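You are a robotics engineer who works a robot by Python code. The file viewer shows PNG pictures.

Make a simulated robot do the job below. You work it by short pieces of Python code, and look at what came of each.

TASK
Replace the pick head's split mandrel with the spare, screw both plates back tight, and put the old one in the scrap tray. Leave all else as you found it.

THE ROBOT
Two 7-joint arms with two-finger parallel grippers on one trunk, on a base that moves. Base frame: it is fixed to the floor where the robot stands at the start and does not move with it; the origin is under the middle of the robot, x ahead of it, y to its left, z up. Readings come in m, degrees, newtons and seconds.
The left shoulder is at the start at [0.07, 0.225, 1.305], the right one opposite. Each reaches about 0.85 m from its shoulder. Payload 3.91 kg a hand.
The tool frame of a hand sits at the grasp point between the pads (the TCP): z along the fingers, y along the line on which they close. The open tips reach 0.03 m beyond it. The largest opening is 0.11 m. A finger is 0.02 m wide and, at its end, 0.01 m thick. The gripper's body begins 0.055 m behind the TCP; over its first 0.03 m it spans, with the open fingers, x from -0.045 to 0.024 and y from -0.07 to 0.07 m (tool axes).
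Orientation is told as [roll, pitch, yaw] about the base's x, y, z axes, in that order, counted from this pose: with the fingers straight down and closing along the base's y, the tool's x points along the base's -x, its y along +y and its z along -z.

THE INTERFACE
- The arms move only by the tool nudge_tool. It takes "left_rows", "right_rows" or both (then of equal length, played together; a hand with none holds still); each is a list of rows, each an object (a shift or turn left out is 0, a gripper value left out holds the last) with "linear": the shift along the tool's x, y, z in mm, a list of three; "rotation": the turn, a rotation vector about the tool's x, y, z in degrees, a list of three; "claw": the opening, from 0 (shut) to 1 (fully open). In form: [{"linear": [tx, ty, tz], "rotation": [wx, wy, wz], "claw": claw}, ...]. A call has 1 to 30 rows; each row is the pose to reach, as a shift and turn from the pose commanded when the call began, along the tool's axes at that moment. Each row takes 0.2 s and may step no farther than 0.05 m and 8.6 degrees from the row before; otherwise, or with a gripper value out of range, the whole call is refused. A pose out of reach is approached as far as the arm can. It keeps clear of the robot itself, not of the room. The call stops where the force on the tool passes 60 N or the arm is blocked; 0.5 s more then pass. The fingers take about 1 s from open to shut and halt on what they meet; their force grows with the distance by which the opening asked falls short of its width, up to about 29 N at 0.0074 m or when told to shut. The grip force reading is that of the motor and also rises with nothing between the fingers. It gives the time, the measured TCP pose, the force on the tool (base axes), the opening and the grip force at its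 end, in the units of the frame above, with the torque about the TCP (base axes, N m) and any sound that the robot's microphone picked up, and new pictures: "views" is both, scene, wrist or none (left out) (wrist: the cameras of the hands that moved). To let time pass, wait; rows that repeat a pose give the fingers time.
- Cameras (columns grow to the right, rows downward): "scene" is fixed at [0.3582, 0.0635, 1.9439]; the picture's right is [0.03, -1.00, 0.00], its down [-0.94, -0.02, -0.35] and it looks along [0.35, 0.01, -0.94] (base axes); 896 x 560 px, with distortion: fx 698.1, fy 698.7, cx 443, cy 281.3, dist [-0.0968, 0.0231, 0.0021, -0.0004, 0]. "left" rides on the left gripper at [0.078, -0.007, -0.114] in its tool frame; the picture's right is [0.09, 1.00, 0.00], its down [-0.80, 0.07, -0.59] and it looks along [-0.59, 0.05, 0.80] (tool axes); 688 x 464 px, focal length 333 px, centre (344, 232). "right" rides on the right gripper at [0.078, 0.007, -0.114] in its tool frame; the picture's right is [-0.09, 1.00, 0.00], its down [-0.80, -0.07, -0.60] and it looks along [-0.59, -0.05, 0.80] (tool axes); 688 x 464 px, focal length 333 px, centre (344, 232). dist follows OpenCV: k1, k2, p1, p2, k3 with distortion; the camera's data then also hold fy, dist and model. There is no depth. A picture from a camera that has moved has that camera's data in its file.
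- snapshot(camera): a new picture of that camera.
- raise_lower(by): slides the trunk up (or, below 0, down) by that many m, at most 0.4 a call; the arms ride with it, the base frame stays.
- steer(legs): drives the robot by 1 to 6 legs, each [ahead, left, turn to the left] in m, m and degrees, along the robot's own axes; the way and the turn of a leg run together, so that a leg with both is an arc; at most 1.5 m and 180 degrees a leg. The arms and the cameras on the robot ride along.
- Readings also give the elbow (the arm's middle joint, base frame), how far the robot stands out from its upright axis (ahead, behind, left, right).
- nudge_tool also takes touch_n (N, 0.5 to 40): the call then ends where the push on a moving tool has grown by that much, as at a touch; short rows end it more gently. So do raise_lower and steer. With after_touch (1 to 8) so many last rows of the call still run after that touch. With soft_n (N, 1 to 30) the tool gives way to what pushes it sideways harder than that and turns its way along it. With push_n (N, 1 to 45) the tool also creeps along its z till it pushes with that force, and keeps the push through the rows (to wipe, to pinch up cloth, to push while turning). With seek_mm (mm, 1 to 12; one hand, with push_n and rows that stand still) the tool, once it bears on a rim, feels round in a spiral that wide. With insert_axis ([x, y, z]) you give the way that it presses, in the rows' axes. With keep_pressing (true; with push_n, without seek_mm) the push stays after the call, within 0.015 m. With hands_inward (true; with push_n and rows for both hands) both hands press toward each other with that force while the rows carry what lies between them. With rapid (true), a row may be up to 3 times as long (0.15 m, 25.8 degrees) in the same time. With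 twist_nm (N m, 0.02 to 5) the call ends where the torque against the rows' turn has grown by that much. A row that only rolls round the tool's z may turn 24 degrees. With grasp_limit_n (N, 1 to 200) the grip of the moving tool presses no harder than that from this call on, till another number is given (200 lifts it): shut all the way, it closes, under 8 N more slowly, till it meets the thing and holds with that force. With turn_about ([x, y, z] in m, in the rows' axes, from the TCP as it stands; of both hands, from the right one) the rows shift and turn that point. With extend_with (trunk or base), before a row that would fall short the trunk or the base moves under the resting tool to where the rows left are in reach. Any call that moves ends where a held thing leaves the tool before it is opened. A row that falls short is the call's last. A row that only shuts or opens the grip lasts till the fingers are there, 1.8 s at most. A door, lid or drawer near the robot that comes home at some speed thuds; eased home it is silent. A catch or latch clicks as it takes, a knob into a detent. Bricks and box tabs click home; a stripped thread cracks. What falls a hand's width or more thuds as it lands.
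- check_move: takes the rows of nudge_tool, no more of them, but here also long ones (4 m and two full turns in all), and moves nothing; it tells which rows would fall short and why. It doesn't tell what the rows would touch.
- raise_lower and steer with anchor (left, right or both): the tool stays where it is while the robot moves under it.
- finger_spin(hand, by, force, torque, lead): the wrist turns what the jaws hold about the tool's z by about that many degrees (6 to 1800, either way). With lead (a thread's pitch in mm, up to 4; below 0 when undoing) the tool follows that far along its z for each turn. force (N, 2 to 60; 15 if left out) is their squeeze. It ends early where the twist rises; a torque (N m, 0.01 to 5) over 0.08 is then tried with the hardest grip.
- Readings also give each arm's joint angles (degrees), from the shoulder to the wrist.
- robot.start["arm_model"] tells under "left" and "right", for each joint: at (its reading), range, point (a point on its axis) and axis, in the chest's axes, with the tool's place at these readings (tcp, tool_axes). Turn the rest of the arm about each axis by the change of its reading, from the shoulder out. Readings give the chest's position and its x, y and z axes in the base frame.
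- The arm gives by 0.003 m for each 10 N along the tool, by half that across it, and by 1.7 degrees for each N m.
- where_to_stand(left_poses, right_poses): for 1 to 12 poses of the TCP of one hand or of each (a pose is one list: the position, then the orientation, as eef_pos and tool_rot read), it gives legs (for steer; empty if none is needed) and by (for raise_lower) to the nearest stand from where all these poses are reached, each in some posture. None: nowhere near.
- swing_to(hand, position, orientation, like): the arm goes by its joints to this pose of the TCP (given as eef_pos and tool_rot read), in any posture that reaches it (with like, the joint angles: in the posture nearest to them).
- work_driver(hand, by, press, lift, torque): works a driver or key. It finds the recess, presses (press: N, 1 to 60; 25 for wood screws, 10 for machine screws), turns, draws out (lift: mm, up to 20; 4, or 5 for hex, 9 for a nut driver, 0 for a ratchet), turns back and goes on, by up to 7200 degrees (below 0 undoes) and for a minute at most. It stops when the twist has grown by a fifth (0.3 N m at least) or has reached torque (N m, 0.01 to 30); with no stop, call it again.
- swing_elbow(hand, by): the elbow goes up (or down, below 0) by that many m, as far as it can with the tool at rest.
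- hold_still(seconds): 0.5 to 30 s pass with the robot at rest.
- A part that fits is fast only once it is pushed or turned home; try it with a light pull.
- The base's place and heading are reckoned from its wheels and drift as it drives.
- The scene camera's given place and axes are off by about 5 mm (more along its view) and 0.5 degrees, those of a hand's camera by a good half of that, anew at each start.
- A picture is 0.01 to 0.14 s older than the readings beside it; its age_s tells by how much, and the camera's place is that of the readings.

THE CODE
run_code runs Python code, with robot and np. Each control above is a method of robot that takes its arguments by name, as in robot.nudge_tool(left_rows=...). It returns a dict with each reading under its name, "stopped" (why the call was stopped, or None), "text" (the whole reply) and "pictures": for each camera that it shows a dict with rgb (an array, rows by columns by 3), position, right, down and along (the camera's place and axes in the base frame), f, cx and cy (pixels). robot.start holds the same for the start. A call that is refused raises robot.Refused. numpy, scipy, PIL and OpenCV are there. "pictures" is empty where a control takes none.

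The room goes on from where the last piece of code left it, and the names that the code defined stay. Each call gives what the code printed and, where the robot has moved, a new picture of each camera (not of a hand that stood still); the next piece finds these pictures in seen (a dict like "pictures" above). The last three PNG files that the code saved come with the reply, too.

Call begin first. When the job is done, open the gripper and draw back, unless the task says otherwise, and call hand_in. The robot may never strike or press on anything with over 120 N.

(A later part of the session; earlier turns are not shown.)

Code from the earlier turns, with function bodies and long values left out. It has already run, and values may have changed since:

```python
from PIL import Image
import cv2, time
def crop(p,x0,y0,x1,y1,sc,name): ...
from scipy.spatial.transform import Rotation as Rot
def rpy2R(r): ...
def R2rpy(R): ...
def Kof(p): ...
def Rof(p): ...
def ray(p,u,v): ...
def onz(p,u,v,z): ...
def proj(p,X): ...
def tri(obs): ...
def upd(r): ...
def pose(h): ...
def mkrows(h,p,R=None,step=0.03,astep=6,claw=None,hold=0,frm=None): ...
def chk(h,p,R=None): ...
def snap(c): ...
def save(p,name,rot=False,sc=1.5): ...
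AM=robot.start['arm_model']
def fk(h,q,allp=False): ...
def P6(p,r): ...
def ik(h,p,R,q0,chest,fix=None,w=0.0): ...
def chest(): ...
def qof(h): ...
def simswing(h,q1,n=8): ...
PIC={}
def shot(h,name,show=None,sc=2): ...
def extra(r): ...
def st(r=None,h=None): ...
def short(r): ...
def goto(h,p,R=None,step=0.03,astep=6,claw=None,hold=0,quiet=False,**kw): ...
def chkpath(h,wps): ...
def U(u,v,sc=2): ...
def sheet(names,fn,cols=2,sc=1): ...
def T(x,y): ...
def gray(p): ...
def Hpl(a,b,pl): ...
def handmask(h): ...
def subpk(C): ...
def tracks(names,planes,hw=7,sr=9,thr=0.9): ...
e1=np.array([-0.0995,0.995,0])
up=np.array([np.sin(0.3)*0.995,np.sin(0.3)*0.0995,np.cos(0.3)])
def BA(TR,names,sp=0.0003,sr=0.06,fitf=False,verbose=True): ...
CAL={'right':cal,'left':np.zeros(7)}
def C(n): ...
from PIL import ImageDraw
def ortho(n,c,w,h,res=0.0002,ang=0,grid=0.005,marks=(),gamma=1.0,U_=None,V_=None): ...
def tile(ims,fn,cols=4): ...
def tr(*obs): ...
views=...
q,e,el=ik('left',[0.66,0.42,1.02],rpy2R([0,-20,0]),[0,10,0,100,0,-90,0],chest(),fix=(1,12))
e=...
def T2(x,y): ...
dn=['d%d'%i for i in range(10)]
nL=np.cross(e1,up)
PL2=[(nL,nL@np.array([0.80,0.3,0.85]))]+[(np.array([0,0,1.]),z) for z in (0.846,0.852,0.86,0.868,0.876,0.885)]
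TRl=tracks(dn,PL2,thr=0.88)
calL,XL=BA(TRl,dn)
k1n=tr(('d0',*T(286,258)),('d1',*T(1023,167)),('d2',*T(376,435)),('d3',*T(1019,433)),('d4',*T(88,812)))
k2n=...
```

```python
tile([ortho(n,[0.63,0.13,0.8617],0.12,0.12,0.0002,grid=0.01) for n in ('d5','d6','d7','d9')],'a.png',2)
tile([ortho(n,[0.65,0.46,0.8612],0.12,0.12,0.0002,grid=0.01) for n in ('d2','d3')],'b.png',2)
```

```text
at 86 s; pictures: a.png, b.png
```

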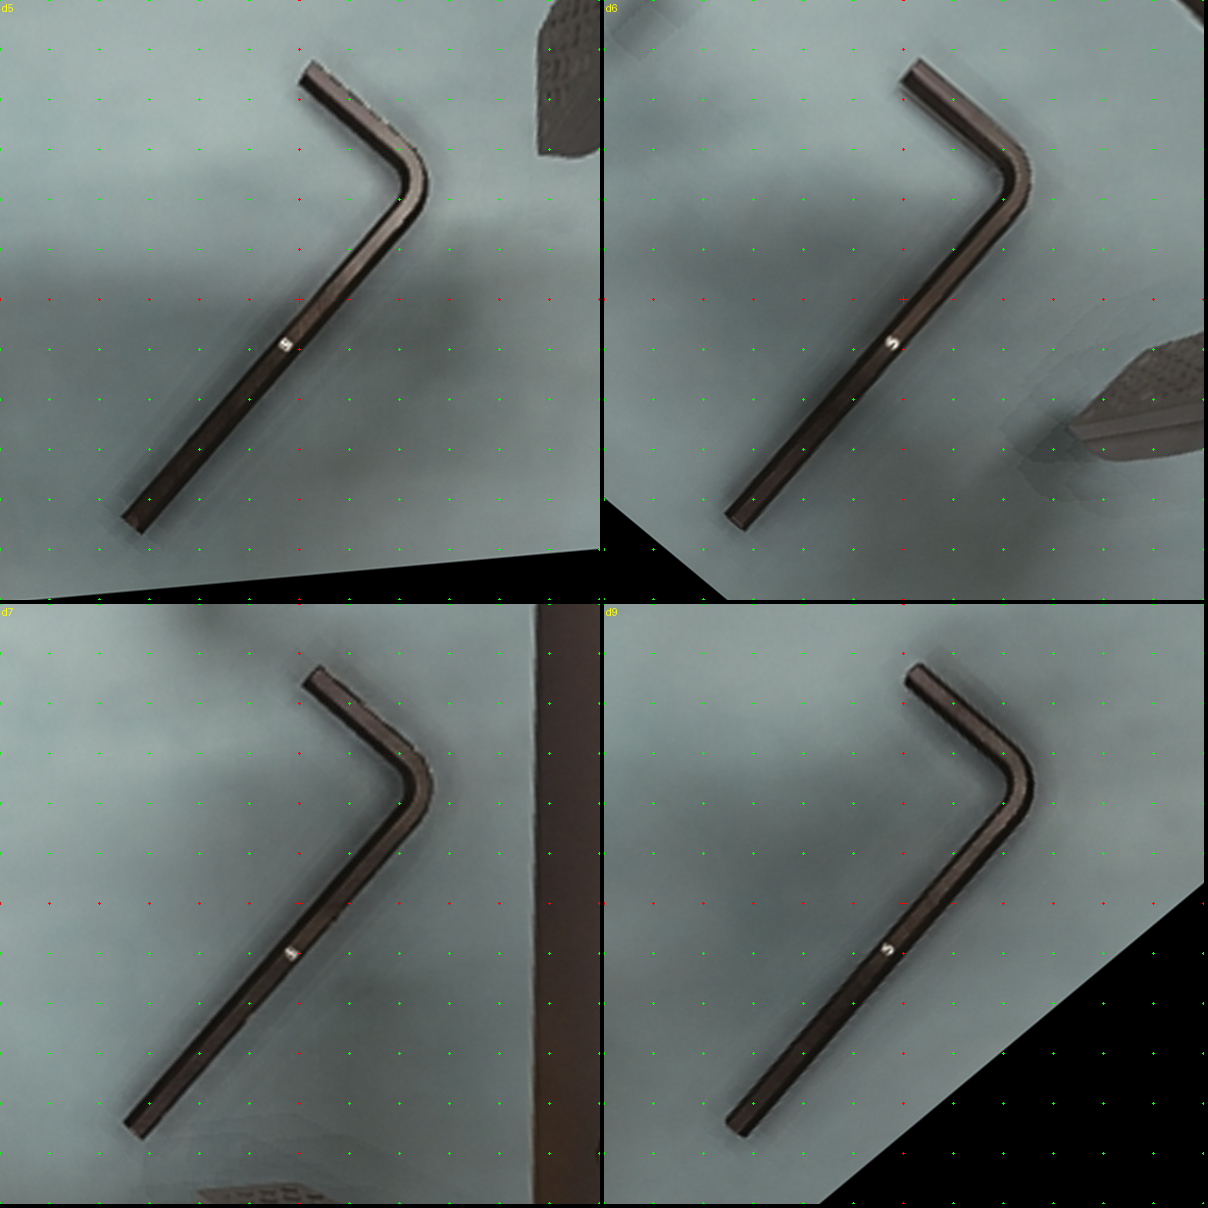

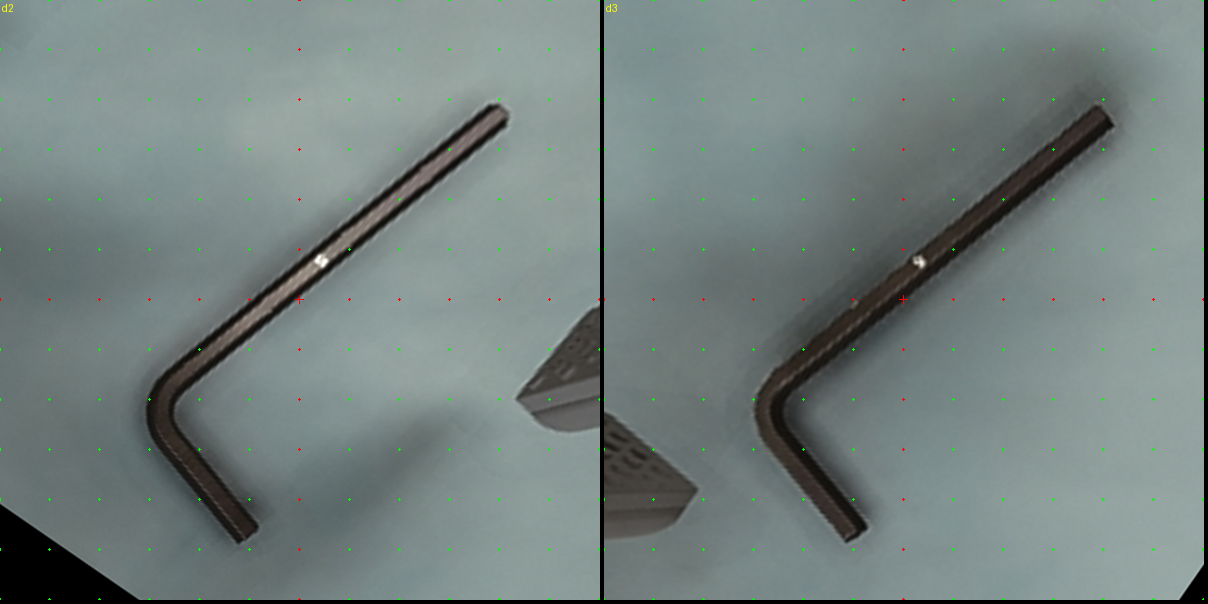

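```python
KEY_TIP=np.array([0.5853,0.1633,0.8617]);KEY_COR=np.array([0.6540,0.1031,0.8617]);KEY_SH=np.array([0.6755,0.1277,0.8617])
def Rxz(x,z):
    z=np.array(z,float);z/=np.linalg.norm(z);x=np.array(x,float);x=x-z*(x@z);x/=np.linalg.norm(x);return np.c_[x,np.cross(z,x),z]
ch=chest();print(ch)
def bestik(h,p,R,n=6):
    out=[]
    for j5 in (-60,-30,0,30,60):
        for j7 in (-120,0,120):
            q,e,el=ik(h,p,R,[10,10,0,90,j5,-70,j7],ch,fix=(4,j5))
            lo,hi=np.array(AM[h]['range']).T
            if e<0.5: out.append((round(float(np.minimum(q-lo,hi-q).min())),np.round(q).astype(int).tolist()))
    out=sorted(set((a,tuple(b)) for a,b in out),reverse=True); return out[:2]
u=(KEY_COR-KEY_TIP)/np.linalg.norm(KEY_COR-KEY_TIP)
for sg in (1,-1): print('pick',sg,bestik('left',KEY_COR-0.065*u+[0,0,0.028],Rxz(sg*u,[0,0,-1])))
for Hc in ([0.56,0.04,1.04],):
  for a in (30,45,60):
    s,c=np.sin(np.radians(a)),np.cos(np.radians(a))
    zR=np.array([0,s,-c]); zL=np.array([0,-c,-s]); Hc=np.array(Hc)
    print(a,'R',bestik('right',Hc+0.015*zR,Rxz([-1,0,0],zR)))
    for sg in (1,-1): print(a,'L',sg,bestik('left',Hc+0.065*zR-0.027*zL,Rxz(-sg*zR,zL)))
```

```text
[0.2123 0.0514 1.4421]
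pick 1 [(24, (56, 25, -100, 80, -60, -26, -80)), (24, (7, 10, -24, 80, -60, -77, -139))]
pick -1 [(27, (-1, 4, -20, 86, -30, -82, 8)), (25, (-4, 2, -22, 88, 0, -83, -19))]
30 R [(24, (40, 39, -70, 109, -60, -22, 138)), (5, (-13, -18, -22, 109, 60, -99, -42))]
30 L 1 [(25, (65, 50, -122, 102, 0, 20, -136)), (18, (31, 53, -74, 100, -30, 16, -154))]
30 L -1 [(44, (31, 53, -74, 100, -30, 16, 26)), (25, (65, 50, -122, 102, 0, 20, 44))]
45 R [(33, (56, 48, -96, 111, -30, -3, 136)), (24, (16, 37, -44, 107, -60, -16, 118))]
45 L 1 [(32, (53, 55, -95, 110, -30, 3, -140)), (15, (12, 43, -40, 107, -60, -10, -157))]
45 L -1 [(34, (53, 55, -95, 110, -30, 3, 40)), (24, (12, 43, -40, 107, -60, -10, 23))]
60 R [(38, (34, 50, -75, 106, -30, 10, 122)), (24, (70, 46, -123, 107, 0, 14, 139))]
60 L 1 [(24, (84, 45, -123, 116, -30, -6, -119)), (24, (38, 48, -66, 113, -60, -17, -136))]
60 L -1 [(24, (84, 45, -123, 116, -30, -5, 61)), (24, (38, 48, -66, 113, -60, -17, 44))]
at 86 s; pictures: none, as the robot has not moved
```

```python
Hc=np.array([0.60,0.07,1.02])
for yaw in (30,45,60):
    zR=np.array([np.cos(np.radians(yaw)),np.sin(np.radians(yaw)),0]); xR=np.cross([0,0,1],zR)
    print(yaw,'R',bestik('right',Hc+0.015*zR,Rxz(xR,zR)),'Rback',bestik('right',Hc-0.06*zR,Rxz(xR,zR)))
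    print(yaw,'L',bestik('left',Hc+0.065*zR+[0,0,0.027],Rxz(-zR,[0,0,-1])))
G=KEY_COR-0.066*u
print(G, chkpath('left',[(G+[0,0,0.07],[0,0,90]),(G+[0,0,0.07],[0,0,138.8]),(G+[0,0,0.027],[0,0,138.8])]))
```

```text
30 R [(45, (-10, 22, -56, 92, 30, 16, 104)), (30, (-25, 7, -30, 94, 0, 20, 83))] Rback [(44, (-22, 28, -53, 100, 30, 22, 101)), (30, (-36, 13, -28, 101, 0, 26, 83))]
30 L [(9, (94, 15, -121, 92, -60, 3, -163)), (8, (8, -4, -25, 98, 0, -107, 55))]
45 R [(52, (7, 33, -73, 92, 30, 17, 118)), (45, (-13, 22, -41, 94, 0, 21, 98))] Rback [(44, (-5, 42, -67, 100, 30, 23, 115)), (42, (-24, 30, -36, 101, 0, 26, 98))]
45 L [(24, (94, 17, -121, 96, -60, 1, -147)), (7, (6, -2, -24, 101, 0, -108, 69))]
60 R [(53, (3, 33, -56, 91, 0, 26, 110)), (42, (25, 38, -91, 90, 30, 22, 130))] Rback [(47, (-19, 28, -23, 96, -30, 29, 93)), (46, (-7, 43, -50, 98, 0, 32, 110))]
60 L [(24, (94, 20, -121, 100, -60, -1, -132)), (7, (3, -1, -23, 105, 0, -108, 83))]
[0.6044 0.1466 0.8617] every row is in reach
at 86 s; pictures: scene
```

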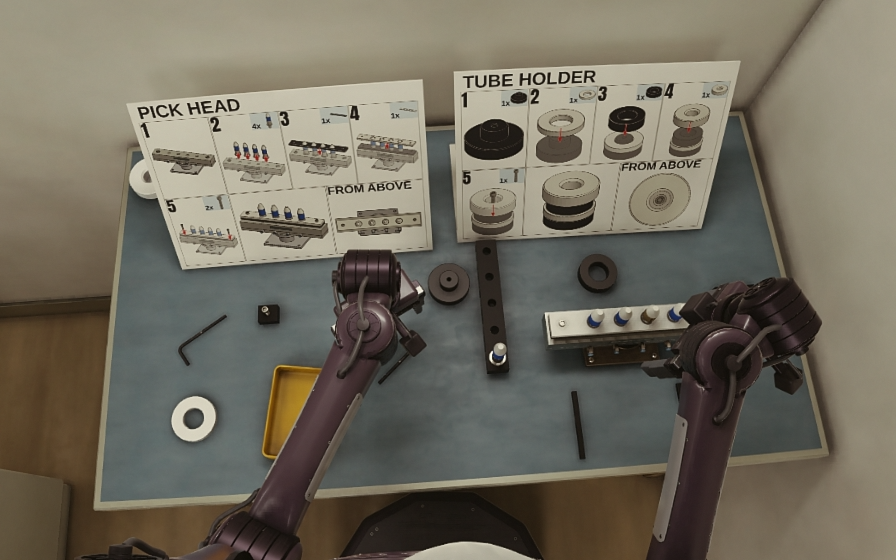

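```python
def fine(h,p,R=None,tol=0.0005,atol=0.25,n=3,quiet=False,**kw):
    R=pose(h)[1] if R is None else R
    r=goto(h,p,R,quiet=True,hold=1,**kw)
    for i in range(n):
        if r['stopped'] or short(r): break
        pp,RR=pose(h)
        if np.linalg.norm(pp-p)<tol and np.degrees(Rot.from_matrix(RR.T@R).magnitude())<atol: break
        r=goto(h,p,R,quiet=True,hold=1)
    if not quiet: st(r,h)
    return r
def claw(h,v,n=1,**kw):
    r=upd(robot.nudge_tool(**{h+'_rows':[{'claw':float(v)}]*n},**kw)); st(r,h); return r
def rel(h,d,step=0.003,hold=0,quiet=False,tail=None,**kw):
    """straight shift d (base axes) from the commanded pose"""
    p0,Rc=pose(h); dd=Rc.T@np.array(d,float); n=min(30-hold-(len(tail) if tail else 0),max(1,int(np.ceil(np.linalg.norm(dd)/step))))
    rows=[{'linear':[float(x) for x in dd*1000*i/n]} for i in range(1,n+1)]; rows+=[dict(rows[-1]) for _ in range(hold)]
    r=upd(robot.nudge_tool(**{h+'_rows':rows},**kw))
    if not quiet or r['stopped'] or short(r): st(r,h)
    return r
def still(s=0.6,h=None,quiet=False):
    r=upd(robot.hold_still(seconds=s))
    if not quiet: st(r,h)
    return r
RK=rpy2R([0,0,138.8])
goto('left',G+[0,0,0.07],rpy2R([0,0,90]),claw=0.0)
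T0=G+0.025*np.array([-0.659,-0.752,0])
fine('left',[T0[0],T0[1],0.905],RK)
shot('left','e0','a.png')
r=rel('left',[0,0,-0.025],step=0.001,touch_n=3)
still(h='left'); shot('left','e1','b.png')
```

```text
left [0.6035, 0.1479, 0.93] [-0.3, -0.2, 90.1] F [0.4, 1.3, 0.3] T [-0.03, 0.0, 0.01] w 0.0 gf 21.7 q [-1, 1, -32, 92, 54, -90, 68]
left [0.5874, 0.1252, 0.905] [-0.2, 0.2, 139.0] F [0.6, 0.9, -1.0] T [0.03, -0.03, 0.01] w 0.0 gf 22.4 q [-3, -8, -29, 85, 67, -80, 102]
left [0.5887, 0.1264, 0.8905] [0.1, -0.3, 139.3] F [-0.1, 1.1, 2.0] T [0.0, -0.03, 0.04] w 0.0 gf 22.9 q [-4, -8, -27, 84, 56, -79, 110]
  >> stopped in row 18 (left hand): the force on the tool changed by as much as was asked; the commanded pose now lies on the row's line, as far along as the tool got
left [0.5887, 0.1264, 0.8905] [0.1, -0.2, 139.3] F [0.2, 0.2, 2.2] T [0.0, -0.05, 0.03] w 0.0 gf 21.9 q [-4, -8, -27, 84, 56, -79, 110]
at 97 s; pictures: scene, left, a.png, b.png
```

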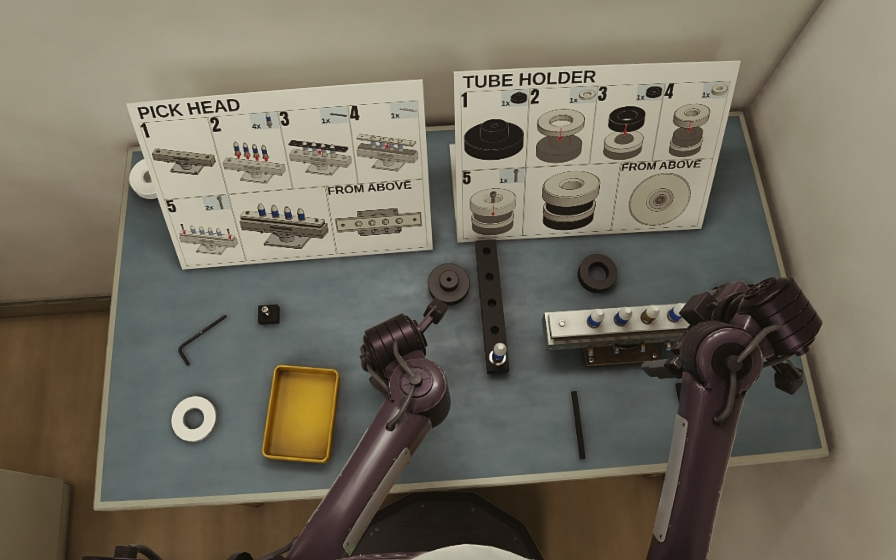

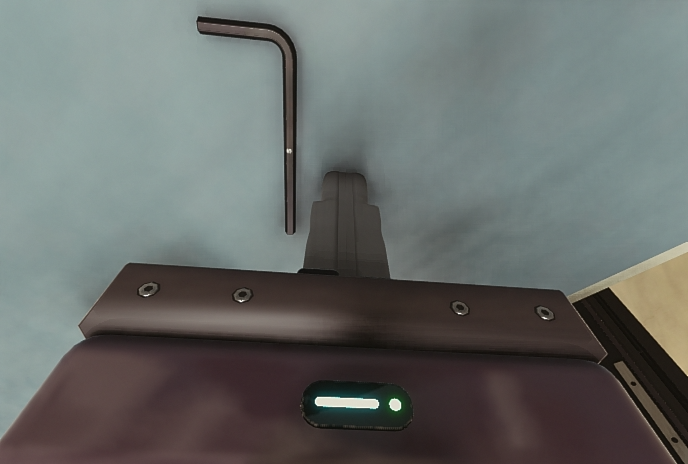

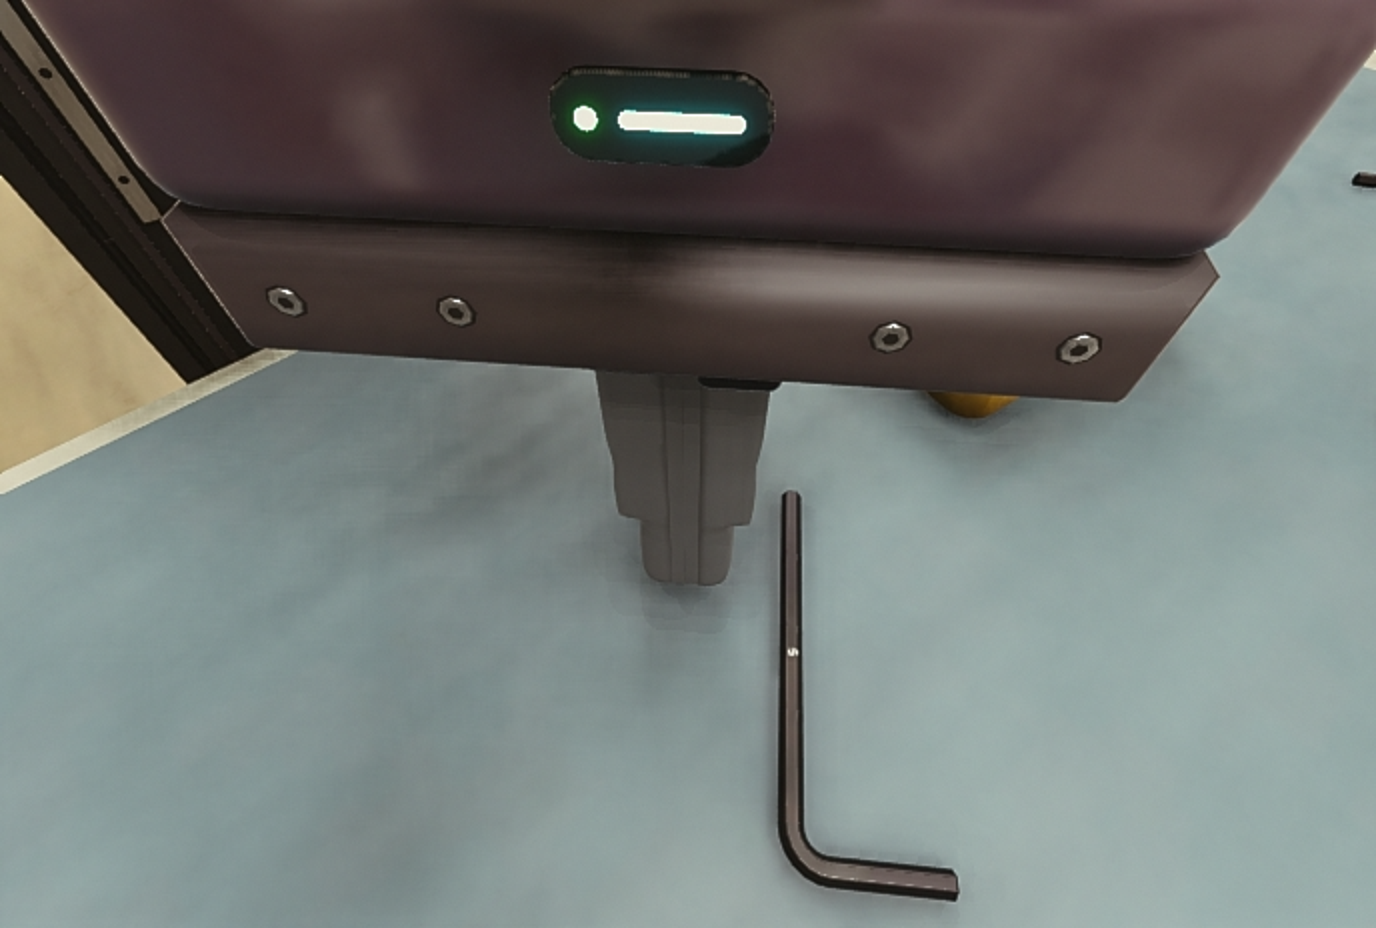

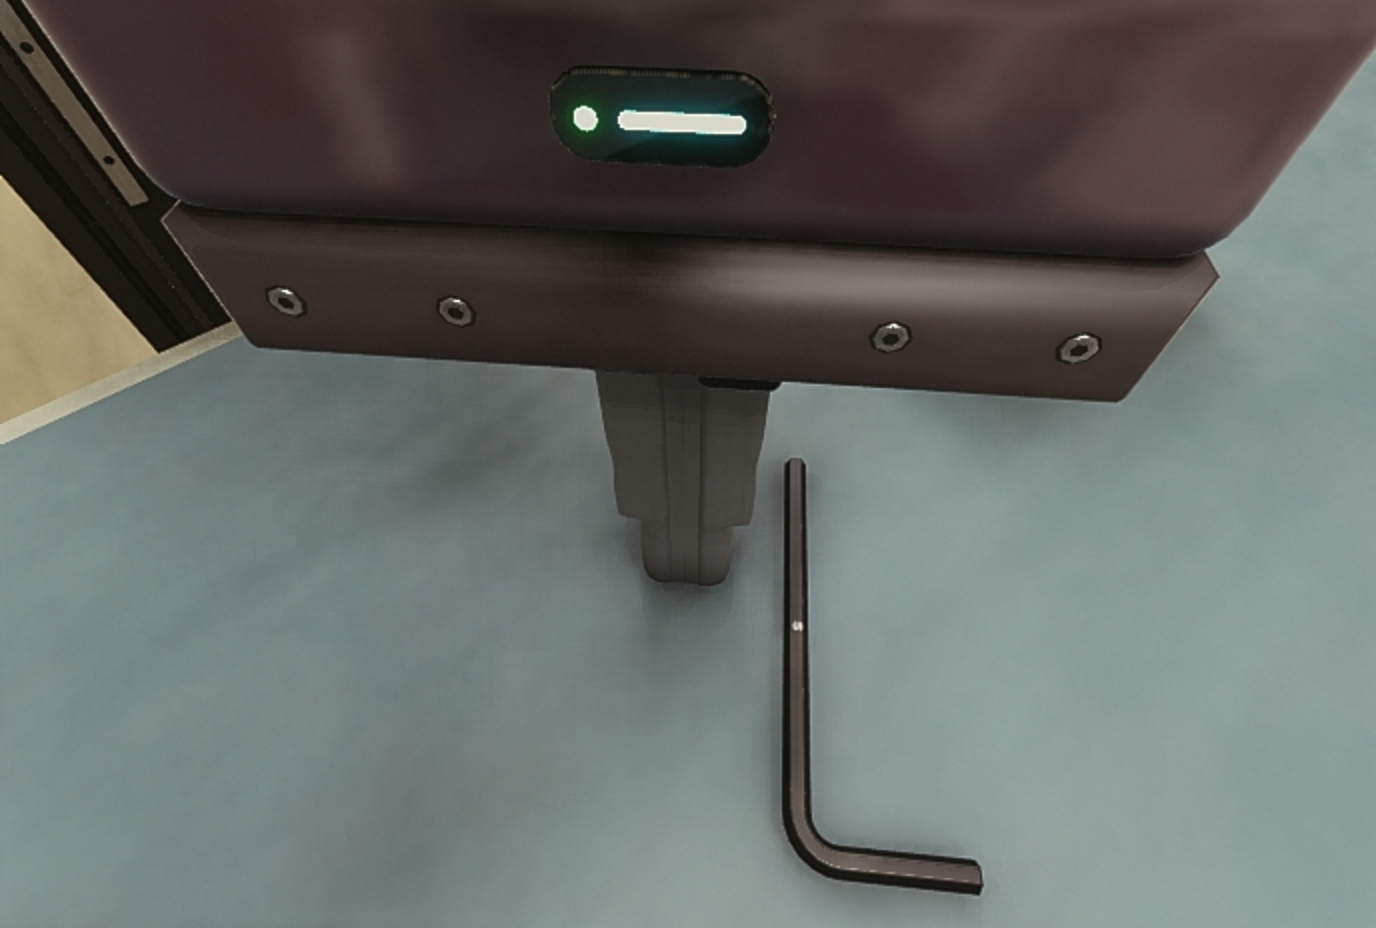

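```python
rel('left',[0,0,0.015],step=0.005)
def tool2w(p,X): return p['tcp']+np.atleast_2d(X)@p['Rt'].T
def w2tool(p,X): return (np.atleast_2d(X)-p['tcp'])@p['Rt']
def over(n,pts,box,sc,fn,toolframe=False,lines=None,gamma=1.0):
    p=C(n); pts=np.atleast_2d(pts); X=tool2w(p,pts) if toolframe else pts
    uv=proj(p,X); x0,y0,x1,y1=box
    a=np.asarray(p['rgb']).astype(np.uint8)
    if gamma!=1: a=((a/255.)**gamma*255).astype(np.uint8)
    im=Image.fromarray(a).crop(box).resize((int((x1-x0)*sc),int((y1-y0)*sc)),Image.BICUBIC); d=ImageDraw.Draw(im)
    xy=(uv+0.5-[x0,y0])*sc
    for x,y in xy: d.ellipse([x-1.5,y-1.5,x+1.5,y+1.5],fill=(255,0,0))
    for i,j in (lines or []): d.line([*xy[i],*xy[j]],fill=(0,255,0))
    if fn: im.save(fn)
    return im
pts=[[0.01,y,z] for z in (0.03,0.02,0.01,0,-0.01,-0.02,-0.03) for y in (-0.01,0,0.01)]
over('e1',pts,(280,150,410,290),7,'a.png',True,gamma=0.7)
ex=u;ey=np.cross([0,0,1],u)
tile([ortho(n,[*(KEY_COR-0.04*u)[:2],0.8625],0.08,0.12,0.00015,ang=np.degrees(np.arctan2(u[1],u[0])),grid=0.01) for n in ('e0','e1')],'b.png',2)
```

```text
left [0.5885, 0.1266, 0.9053] [0.1, -0.3, 139.3] F [0.7, -0.5, -0.1] T [0.05, -0.02, 0.0] w 0.0 gf 22.8 q [-3, -6, -31, 86, 60, -83, 110]
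at 98 s; pictures: scene, left, a.png, b.png
```

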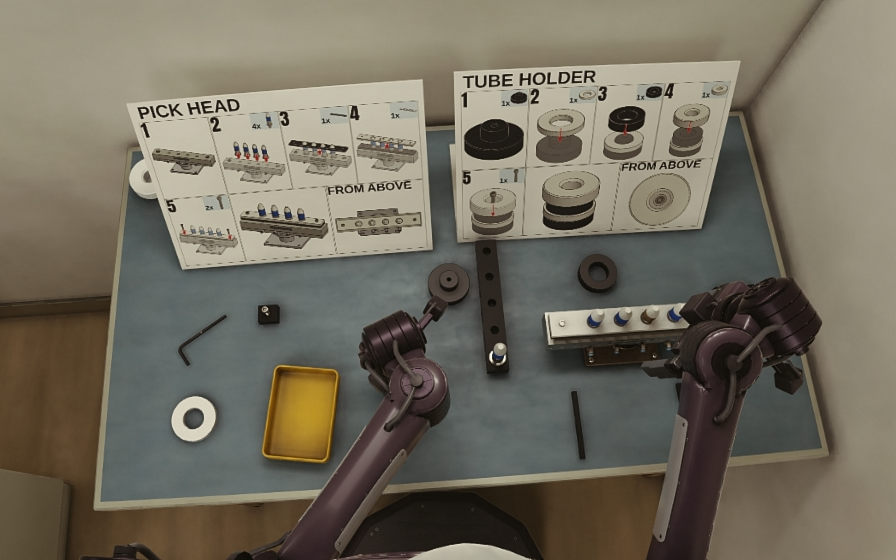

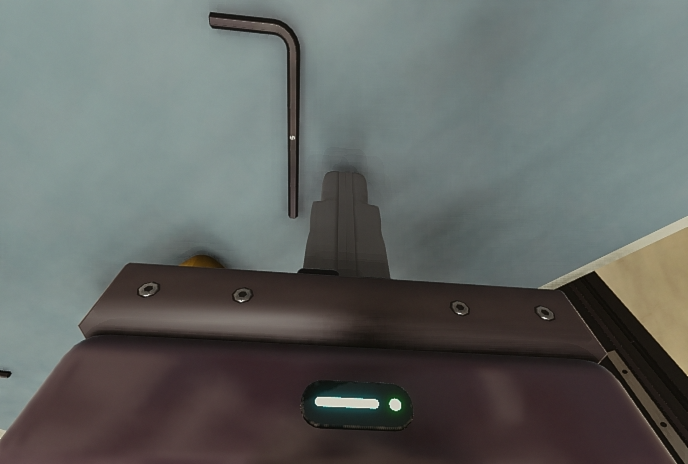

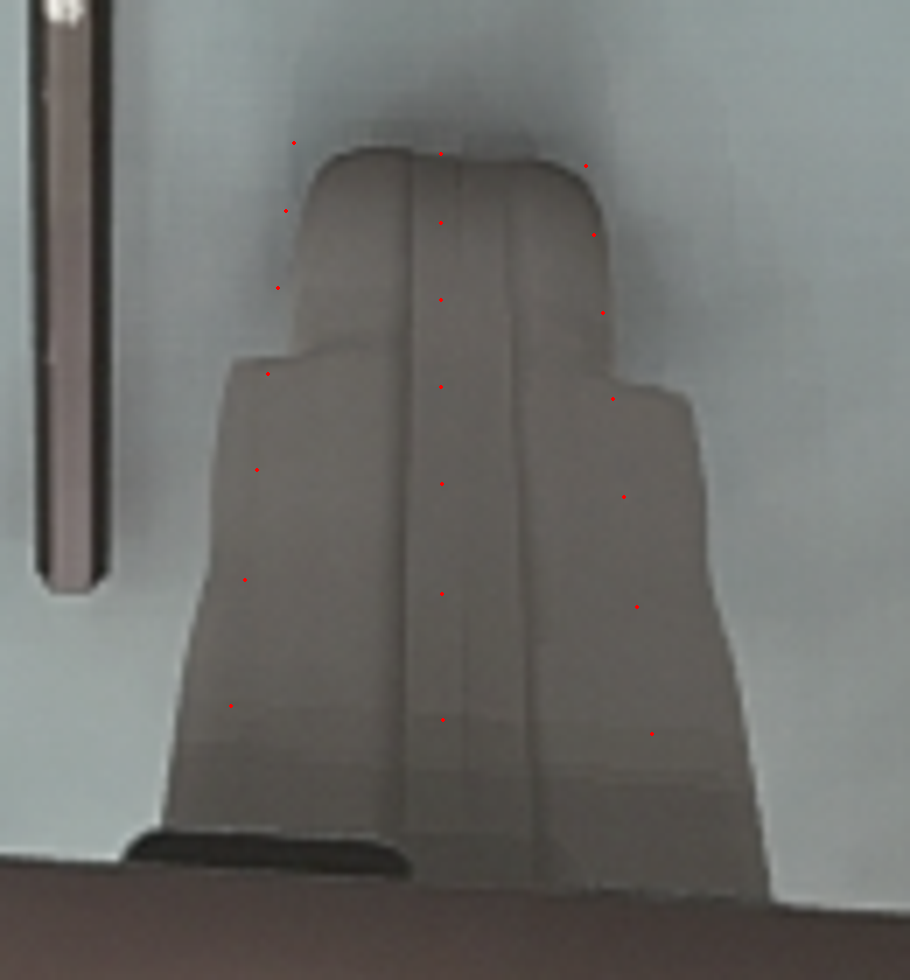

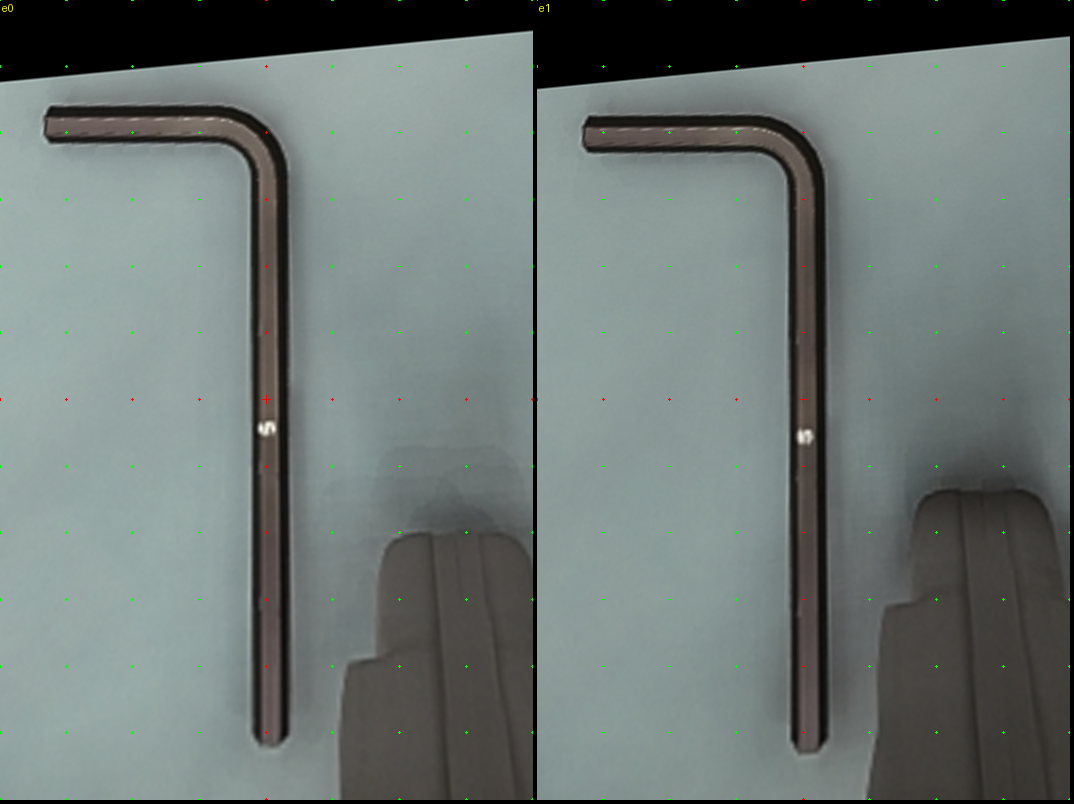

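```python
GK=np.array([G[0],G[1],0.8915])+0.0005*np.array([0.659,0.752,0])
claw('left',0.22)
fine('left',GK+[0,0,0.012],RK)
r=fine('left',GK,RK,touch_n=4)
shot('left','e2','a.png')
```

```text
left [0.5885, 0.1269, 0.9052] [0.1, -0.3, 139.3] F [0.0, -1.8, -1.0] T [0.04, -0.02, -0.02] w 0.0241 gf 0.1 q [-3, -6, -31, 86, 60, -83, 110]
left [0.6042, 0.1473, 0.904] [-0.2, -0.2, 138.6] F [0.5, 1.4, 0.4] T [0.01, 0.05, -0.01] w 0.0241 gf 0.0 q [-2, -6, -27, 85, 57, -83, 108]
left [0.603, 0.1472, 0.8903] [-0.2, 0.2, 138.6] F [-0.9, 0.1, -0.1] T [0.02, 0.0, 0.01] w 0.0241 gf 0.1 q [-3, -8, -23, 83, 54, -79, 107]
at 105 s; pictures: scene, left, a.png
```

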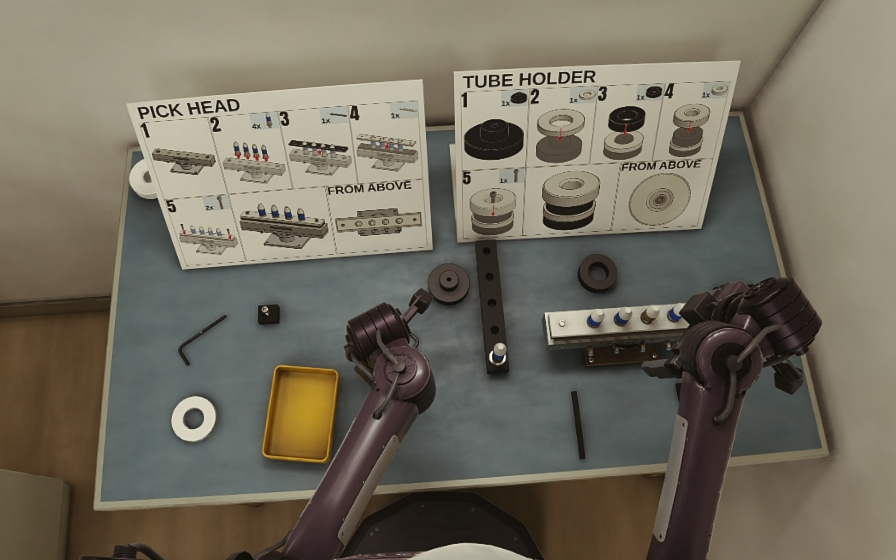

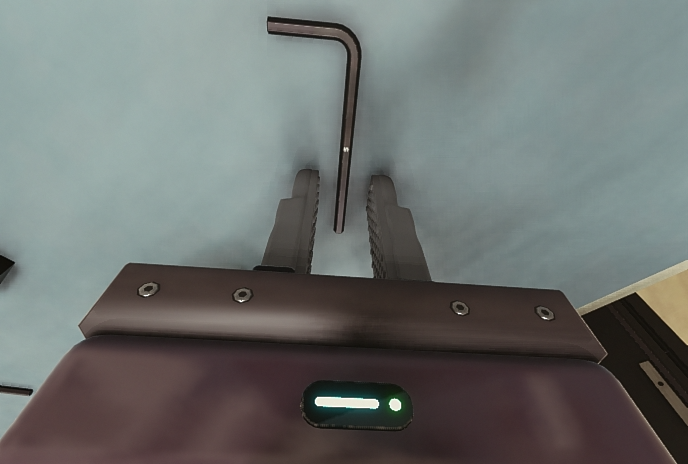

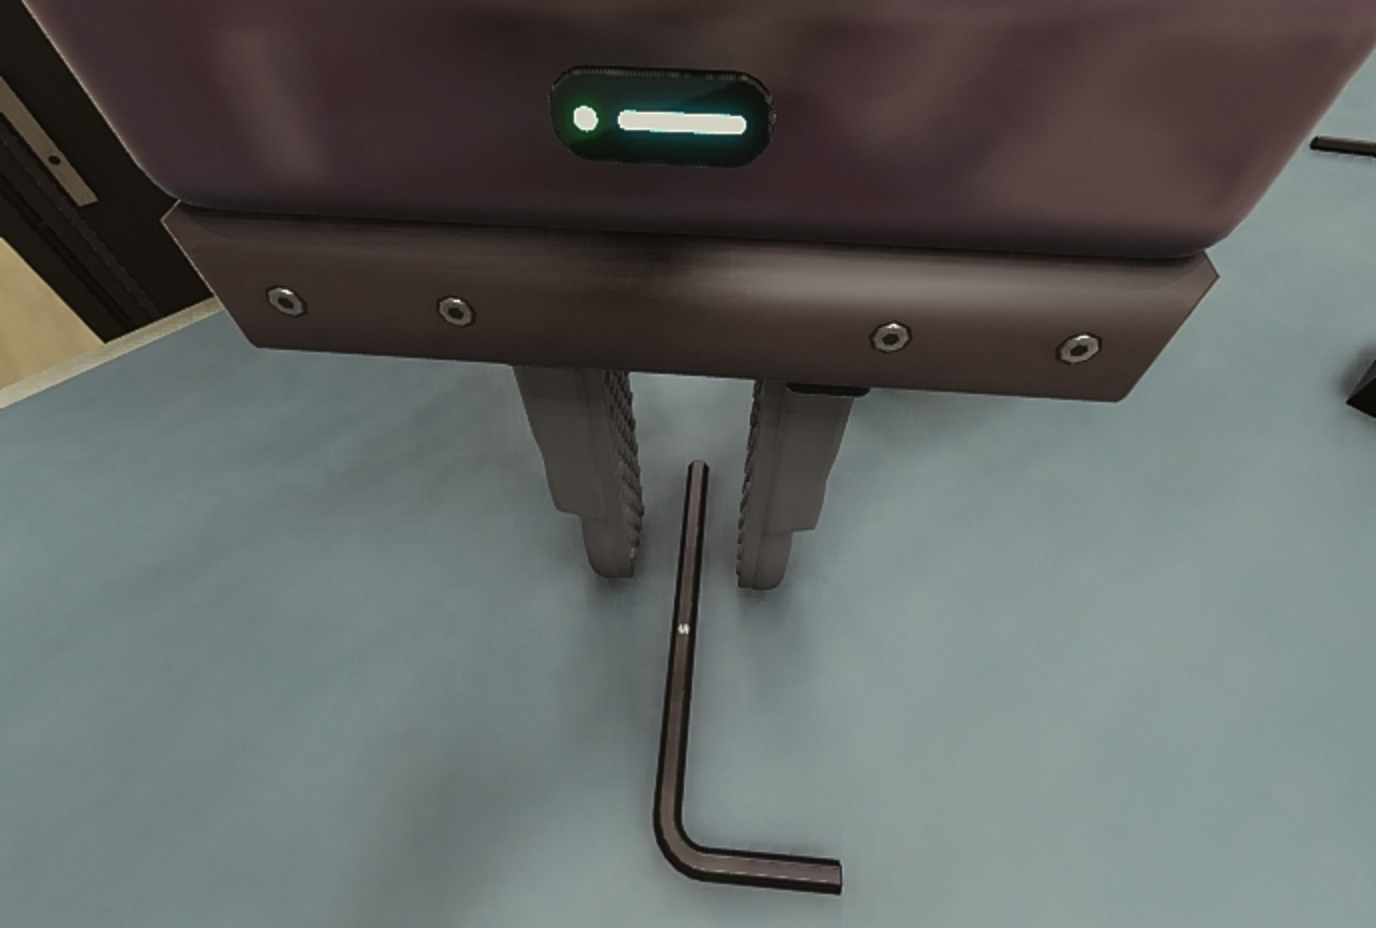

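```python
rel('left',[0,0,0.004])
ref=shot('left','t0'); 
def keyshift(p,ref):
    # true shift of the tool in its own x,y from the key's corner, on the table's plane
    def orth(q):
        q=dict(q); q['position'],q['right'],q['down'],q['along']=ref['position'],ref['right'],ref['down'],ref['along']
        return cv2.cvtColor(np.asarray(ortho(q,[*(KEY_COR-0.012*u)[:2],0.8625],0.05,0.05,0.0001,ang=-41.2,grid=0)),cv2.COLOR_RGB2GRAY).astype(np.float32)
    a,b=orth(ref),orth(p); k=cv2.matchTemplate(b,a[60:-60,60:-60],cv2.TM_CCOEFF_NORMED); _,m,_,(x,y)=cv2.minMaxLoc(k)
    return np.array([(y-60)*0.1,-(x-60)*0.1])
cum=np.zeros(3)
for d in ([0,0,0],[0,0,0],[1,0,0],[1,0,0],[-1,0,0],[-1,0,0],[0,1,0],[0,1,0],[0,-1,0],[0,-1,0],[0.3,0,0],[0.3,0,0],[-0.6,0,0],[0,0,0]):
    r=upd(robot.nudge_tool(left_rows=[{'linear':[float(x) for x in d]}]*2)); cum+=d
    p=shot('left','t1')
    print('cmd',cum,'read',np.round(w2tool(ref,p['tcp'])[0]*1000,2),'cam',np.round(keyshift(p,ref),2),r['left_tool_rot'],r['time_s'],r['left_joint angles'][4])
```

```text
left [0.605, 0.1482, 0.8953] [-0.2, 0.3, 138.7] F [0.3, 0.5, -0.3] T [-0.02, 0.01, 0.02] w 0.0241 gf 0.0 q [-3, -8, -24, 84, 55, -80, 107]
cmd [0. 0. 0.] read [0.07 0.08 0.1 ] cam [0. 0.] [-0.2, 0.2, 138.7] 105.9 55.4
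cmd [0. 0. 0.] read [-0.   0.   0.2] cam [0. 0.] [-0.2, 0.2, 138.7] 106.4 55.4
cmd [1. 0. 0.] read [-0.82  1.51  1.99] cam [ 0.5 -0.6] [-0.2, 0.2, 138.7] 107.0 55.4
cmd [2. 0. 0.] read [ 0.47  1.59 -1.  ] cam [0.9 0.1] [-0.2, 0.2, 138.6] 107.5 55.6
cmd [1. 0. 0.] read [ 0.55  1.38 -1.  ] cam [ 0.9 -0.1] [-0.2, 0.2, 138.7] 108.0 55.6
cmd [0. 0. 0.] read [-0.51  1.38 -1.01] cam [-0.5 -0.4] [-0.2, 0.3, 138.7] 108.5 55.5
cmd [0. 1. 0.] read [-1.13  2.05  0.29] cam [-0.8  1. ] [-0.2, 0.2, 138.6] 109.0 55.7
cmd [0. 2. 0.] read [-0.9   4.12 -0.42] cam [-0.8  2.7] [-0.2, 0.2, 138.6] 109.6 55.9
cmd [0. 1. 0.] read [-0.36  3.37 -0.91] cam [-0.5  1.3] [-0.1, 0.2, 138.6] 110.5 55.8
cmd [0. 0. 0.] read [-1.07  0.14 -0.21] cam [-0.1  0.4] [-0.2, 0.2, 138.7] 111.2 55.7
cmd [0.3 0.  0. ] read [-1.06  0.   -0.21] cam [-0.1  0.2] [-0.2, 0.2, 138.7] 111.7 55.7
cmd [0.6 0.  0. ] read [-0.38  1.53 -0.31] cam [ 0.4 -0.5] [-0.2, 0.2, 138.7] 112.2 55.7
cmd [0. 0. 0.] read [-1.66  0.53 -0.11] cam [-0.6 -0.2] [-0.2, 0.2, 138.7] 112.7 55.6
cmd [0. 0. 0.] read [-1.73  0.45 -0.61] cam [-0.7 -0.3] [-0.2, 0.2, 138.7] 113.2 55.7
at 113 s; pictures: scene, left
```

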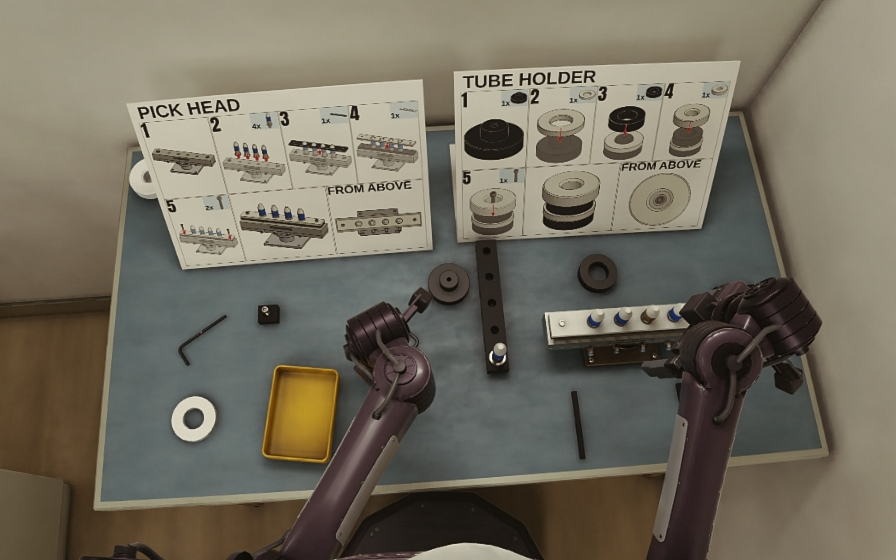

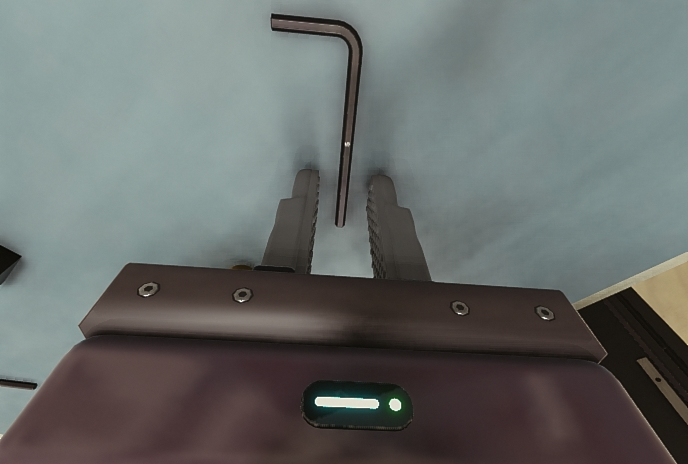

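```python
EST={h:pose(h) for h in ('left','right')}
def sync(h=None):
    for hh in ([h] if h else ['left','right']): EST[hh]=pose(hh)
def nudge(h,rows,K=0.35,**kw):
    p0,Rc=EST[h]; r=upd(robot.nudge_tool(**{h+'_rows':rows},**kw))
    pm,Rm=pose(h)
    if r['stopped'] or short(r) or any(k in kw for k in ('push_n','soft_n','seek_mm')): EST[h]=(pm,Rm); return r
    l=rows[-1]; dR=Rot.from_rotvec(l.get('rotation',[0,0,0]),degrees=True).as_matrix(); d=np.array(l.get('linear',[0,0,0]))/1000
    ta=np.array(kw.get('turn_about',[0,0,0]),float)
    pp=p0+Rc@(d+ta-dR@ta); Rp=Rc@dR
    if np.linalg.norm(pp-p0)<1e-5 and np.allclose(dR,np.eye(3)): K=0
    if np.linalg.norm(pm-pp)>0.005 and np.linalg.norm(r[h+'_force'])<4: K=1
    if np.linalg.norm(r[h+'_force'])>3: K=0
    EST[h]=(pp+K*(pm-pp),Rot.from_rotvec(K*Rot.from_matrix(Rm@Rp.T).as_rotvec()).as_matrix()@Rp)
    return r
def goto(h,p,R=None,step=0.03,astep=6,claw=None,hold=0,quiet=False,**kw):
    if R is None: R=EST[h][1]
    if np.ndim(R)==1: R=rpy2R(R)
    for it in range(8):
        rows=mkrows(h,p,R,step,astep,claw,hold,frm=EST[h]); more=len(rows)>30
        r=nudge(h,rows[:30],**kw)
        if r['stopped'] or short(r) or not more: break
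    if not quiet or r['stopped'] or short(r): st(r,h)
    return r
def rel(h,d,step=0.003,hold=0,quiet=False,**kw):
    p0,Rc=EST[h]; dd=Rc.T@np.array(d,float); n=min(30-hold,max(1,int(np.ceil(np.linalg.norm(dd)/step))))
    rows=[{'linear':[float(x) for x in dd*1000*i/n]} for i in range(1,n+1)]; rows+=[dict(rows[-1]) for _ in range(hold)]
    r=nudge(h,rows,**kw)
    if not quiet or r['stopped'] or short(r): st(r,h)
    return r
def claw(h,v,n=1,**kw):
    r=nudge(h,[{'claw':float(v)} for _ in range(n)],**kw); st(r,h); return r
def ok(r): return not(r['stopped'] or short(r))
r=rel('left',[0,0,-0.008],step=0.0005,touch_n=2.5)
r=rel('left',[0,0,0.0012])
claw('left',0.0,2)
KEYPICK=EST['left']
shot('left','e3','a.png')
```

```text
left [0.6031, 0.1469, 0.8908] [-0.1, 0.2, 138.7] F [-0.1, -0.1, 0.6] T [-0.01, -0.01, -0.04] w 0.0241 gf 0.1 q [-3, -8, -23, 84, 54, -79, 108]
  >> stopped in row 13 (left hand): the force on the tool changed by as much as was asked; the commanded pose now lies on the row's line, as far along as the tool got
left [0.6039, 0.1479, 0.8922] [-0.2, 0.2, 138.7] F [-1.2, -0.8, -0.9] T [0.0, 0.02, -0.03] w 0.0241 gf 0.1 q [-3, -8, -24, 84, 54, -80, 108]
left [0.6027, 0.1469, 0.8898] [-0.2, 0.2, 138.7] F [-0.6, 1.0, 0.3] T [-0.01, 0.03, -0.03] w 0.0045 gf 29.3 q [-3, -8, -24, 84, 54, -80, 108]
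at 118 s; pictures: scene, left, a.png
```

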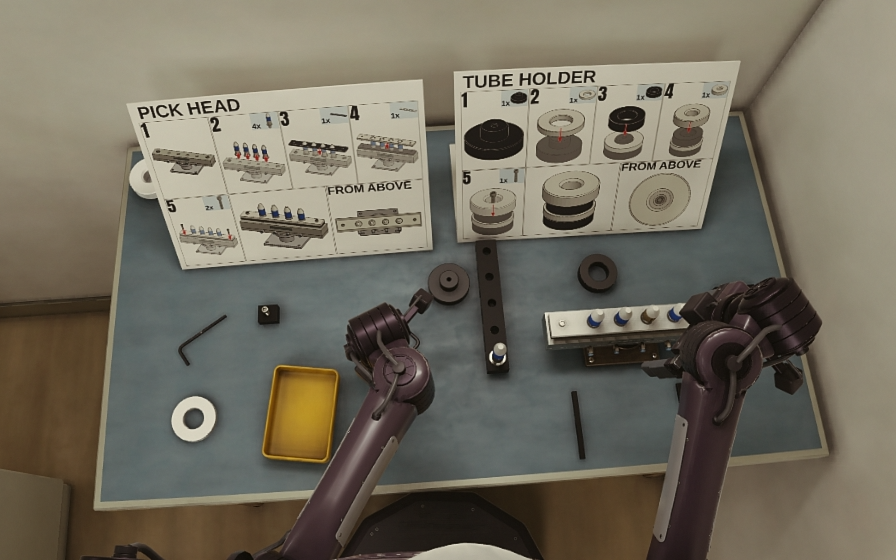

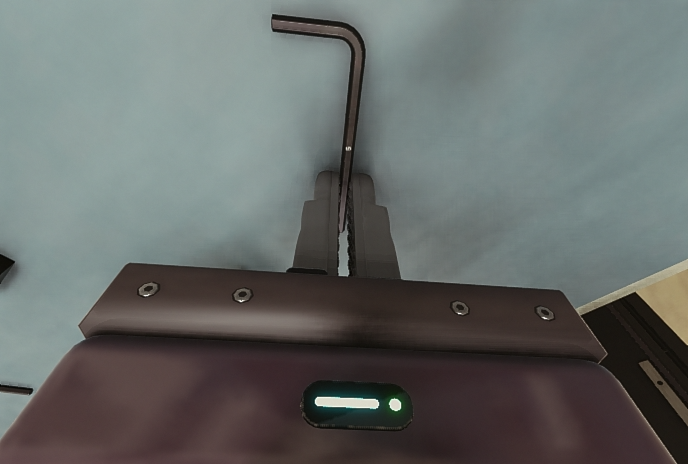

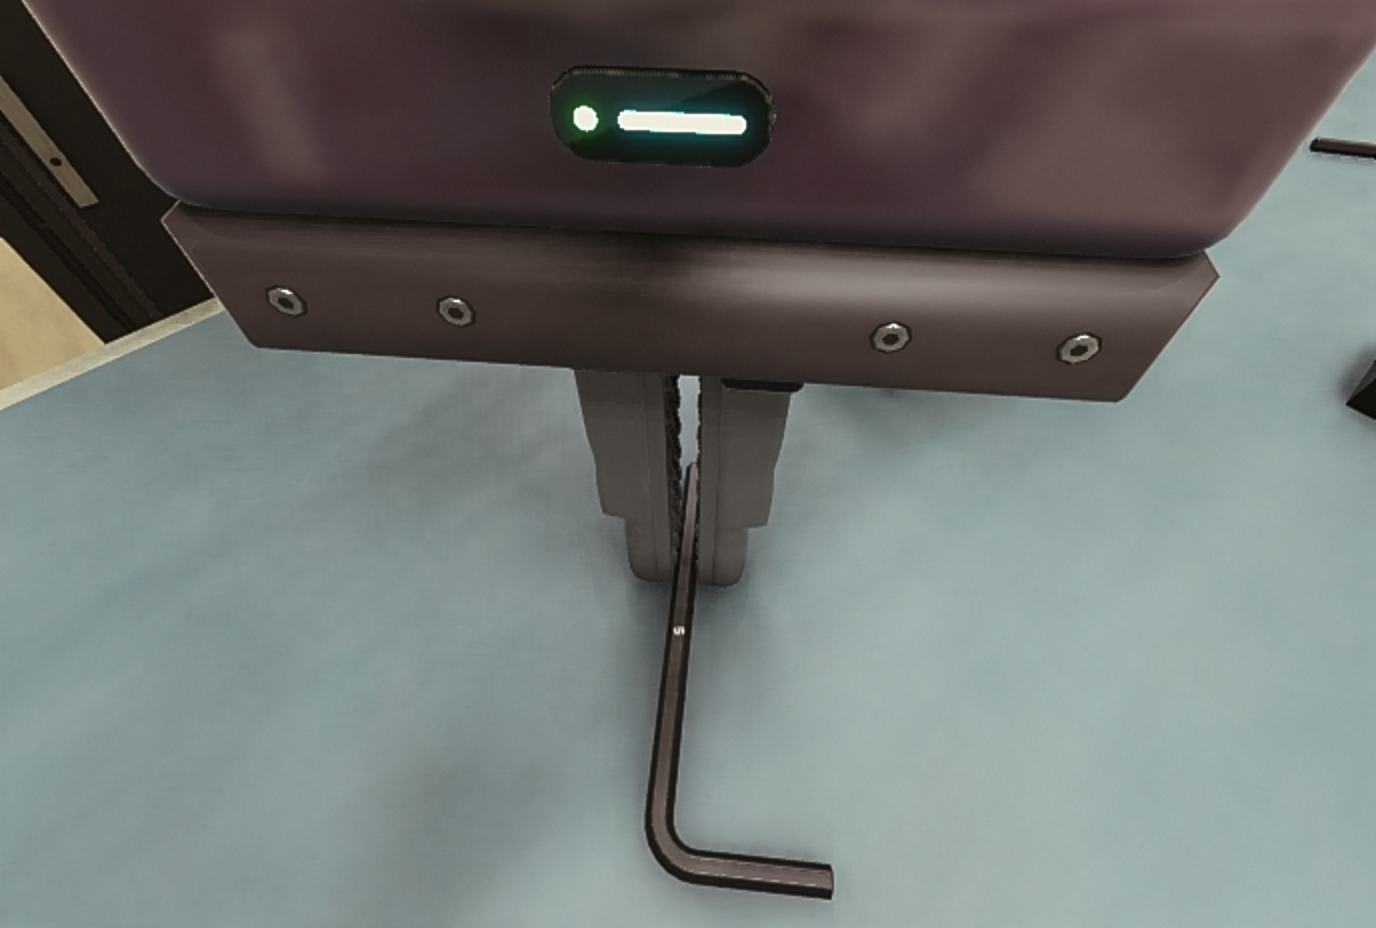

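```python
rel('left',[0,0,0.02],step=0.003)
shot('left','e4')
goto('left',[0.60,0.18,0.98],[0,0,100],step=0.015,astep=5)
shot('left','e5')
tile([Image.fromarray(PIC[n]['rgb']).crop((240,0,440,280)).resize((400,560)) for n in ('e3','e4','e5')],'a.png')
```

```text
left [0.6034, 0.1475, 0.9128] [-0.2, 0.2, 138.6] F [-0.9, -0.3, -0.9] T [-0.01, -0.02, -0.02] w 0.0045 gf 28.9 q [-2, -4, -28, 87, 58, -85, 109]
left [0.6005, 0.182, 0.9794] [0.3, 0.3, 99.9] F [0.3, -0.1, -0.2] T [0.01, 0.01, 0.0] w 0.0045 gf 28.6 q [-2, 9, -31, 104, 45, -100, 87]
at 122 s; pictures: scene, left, a.png
```

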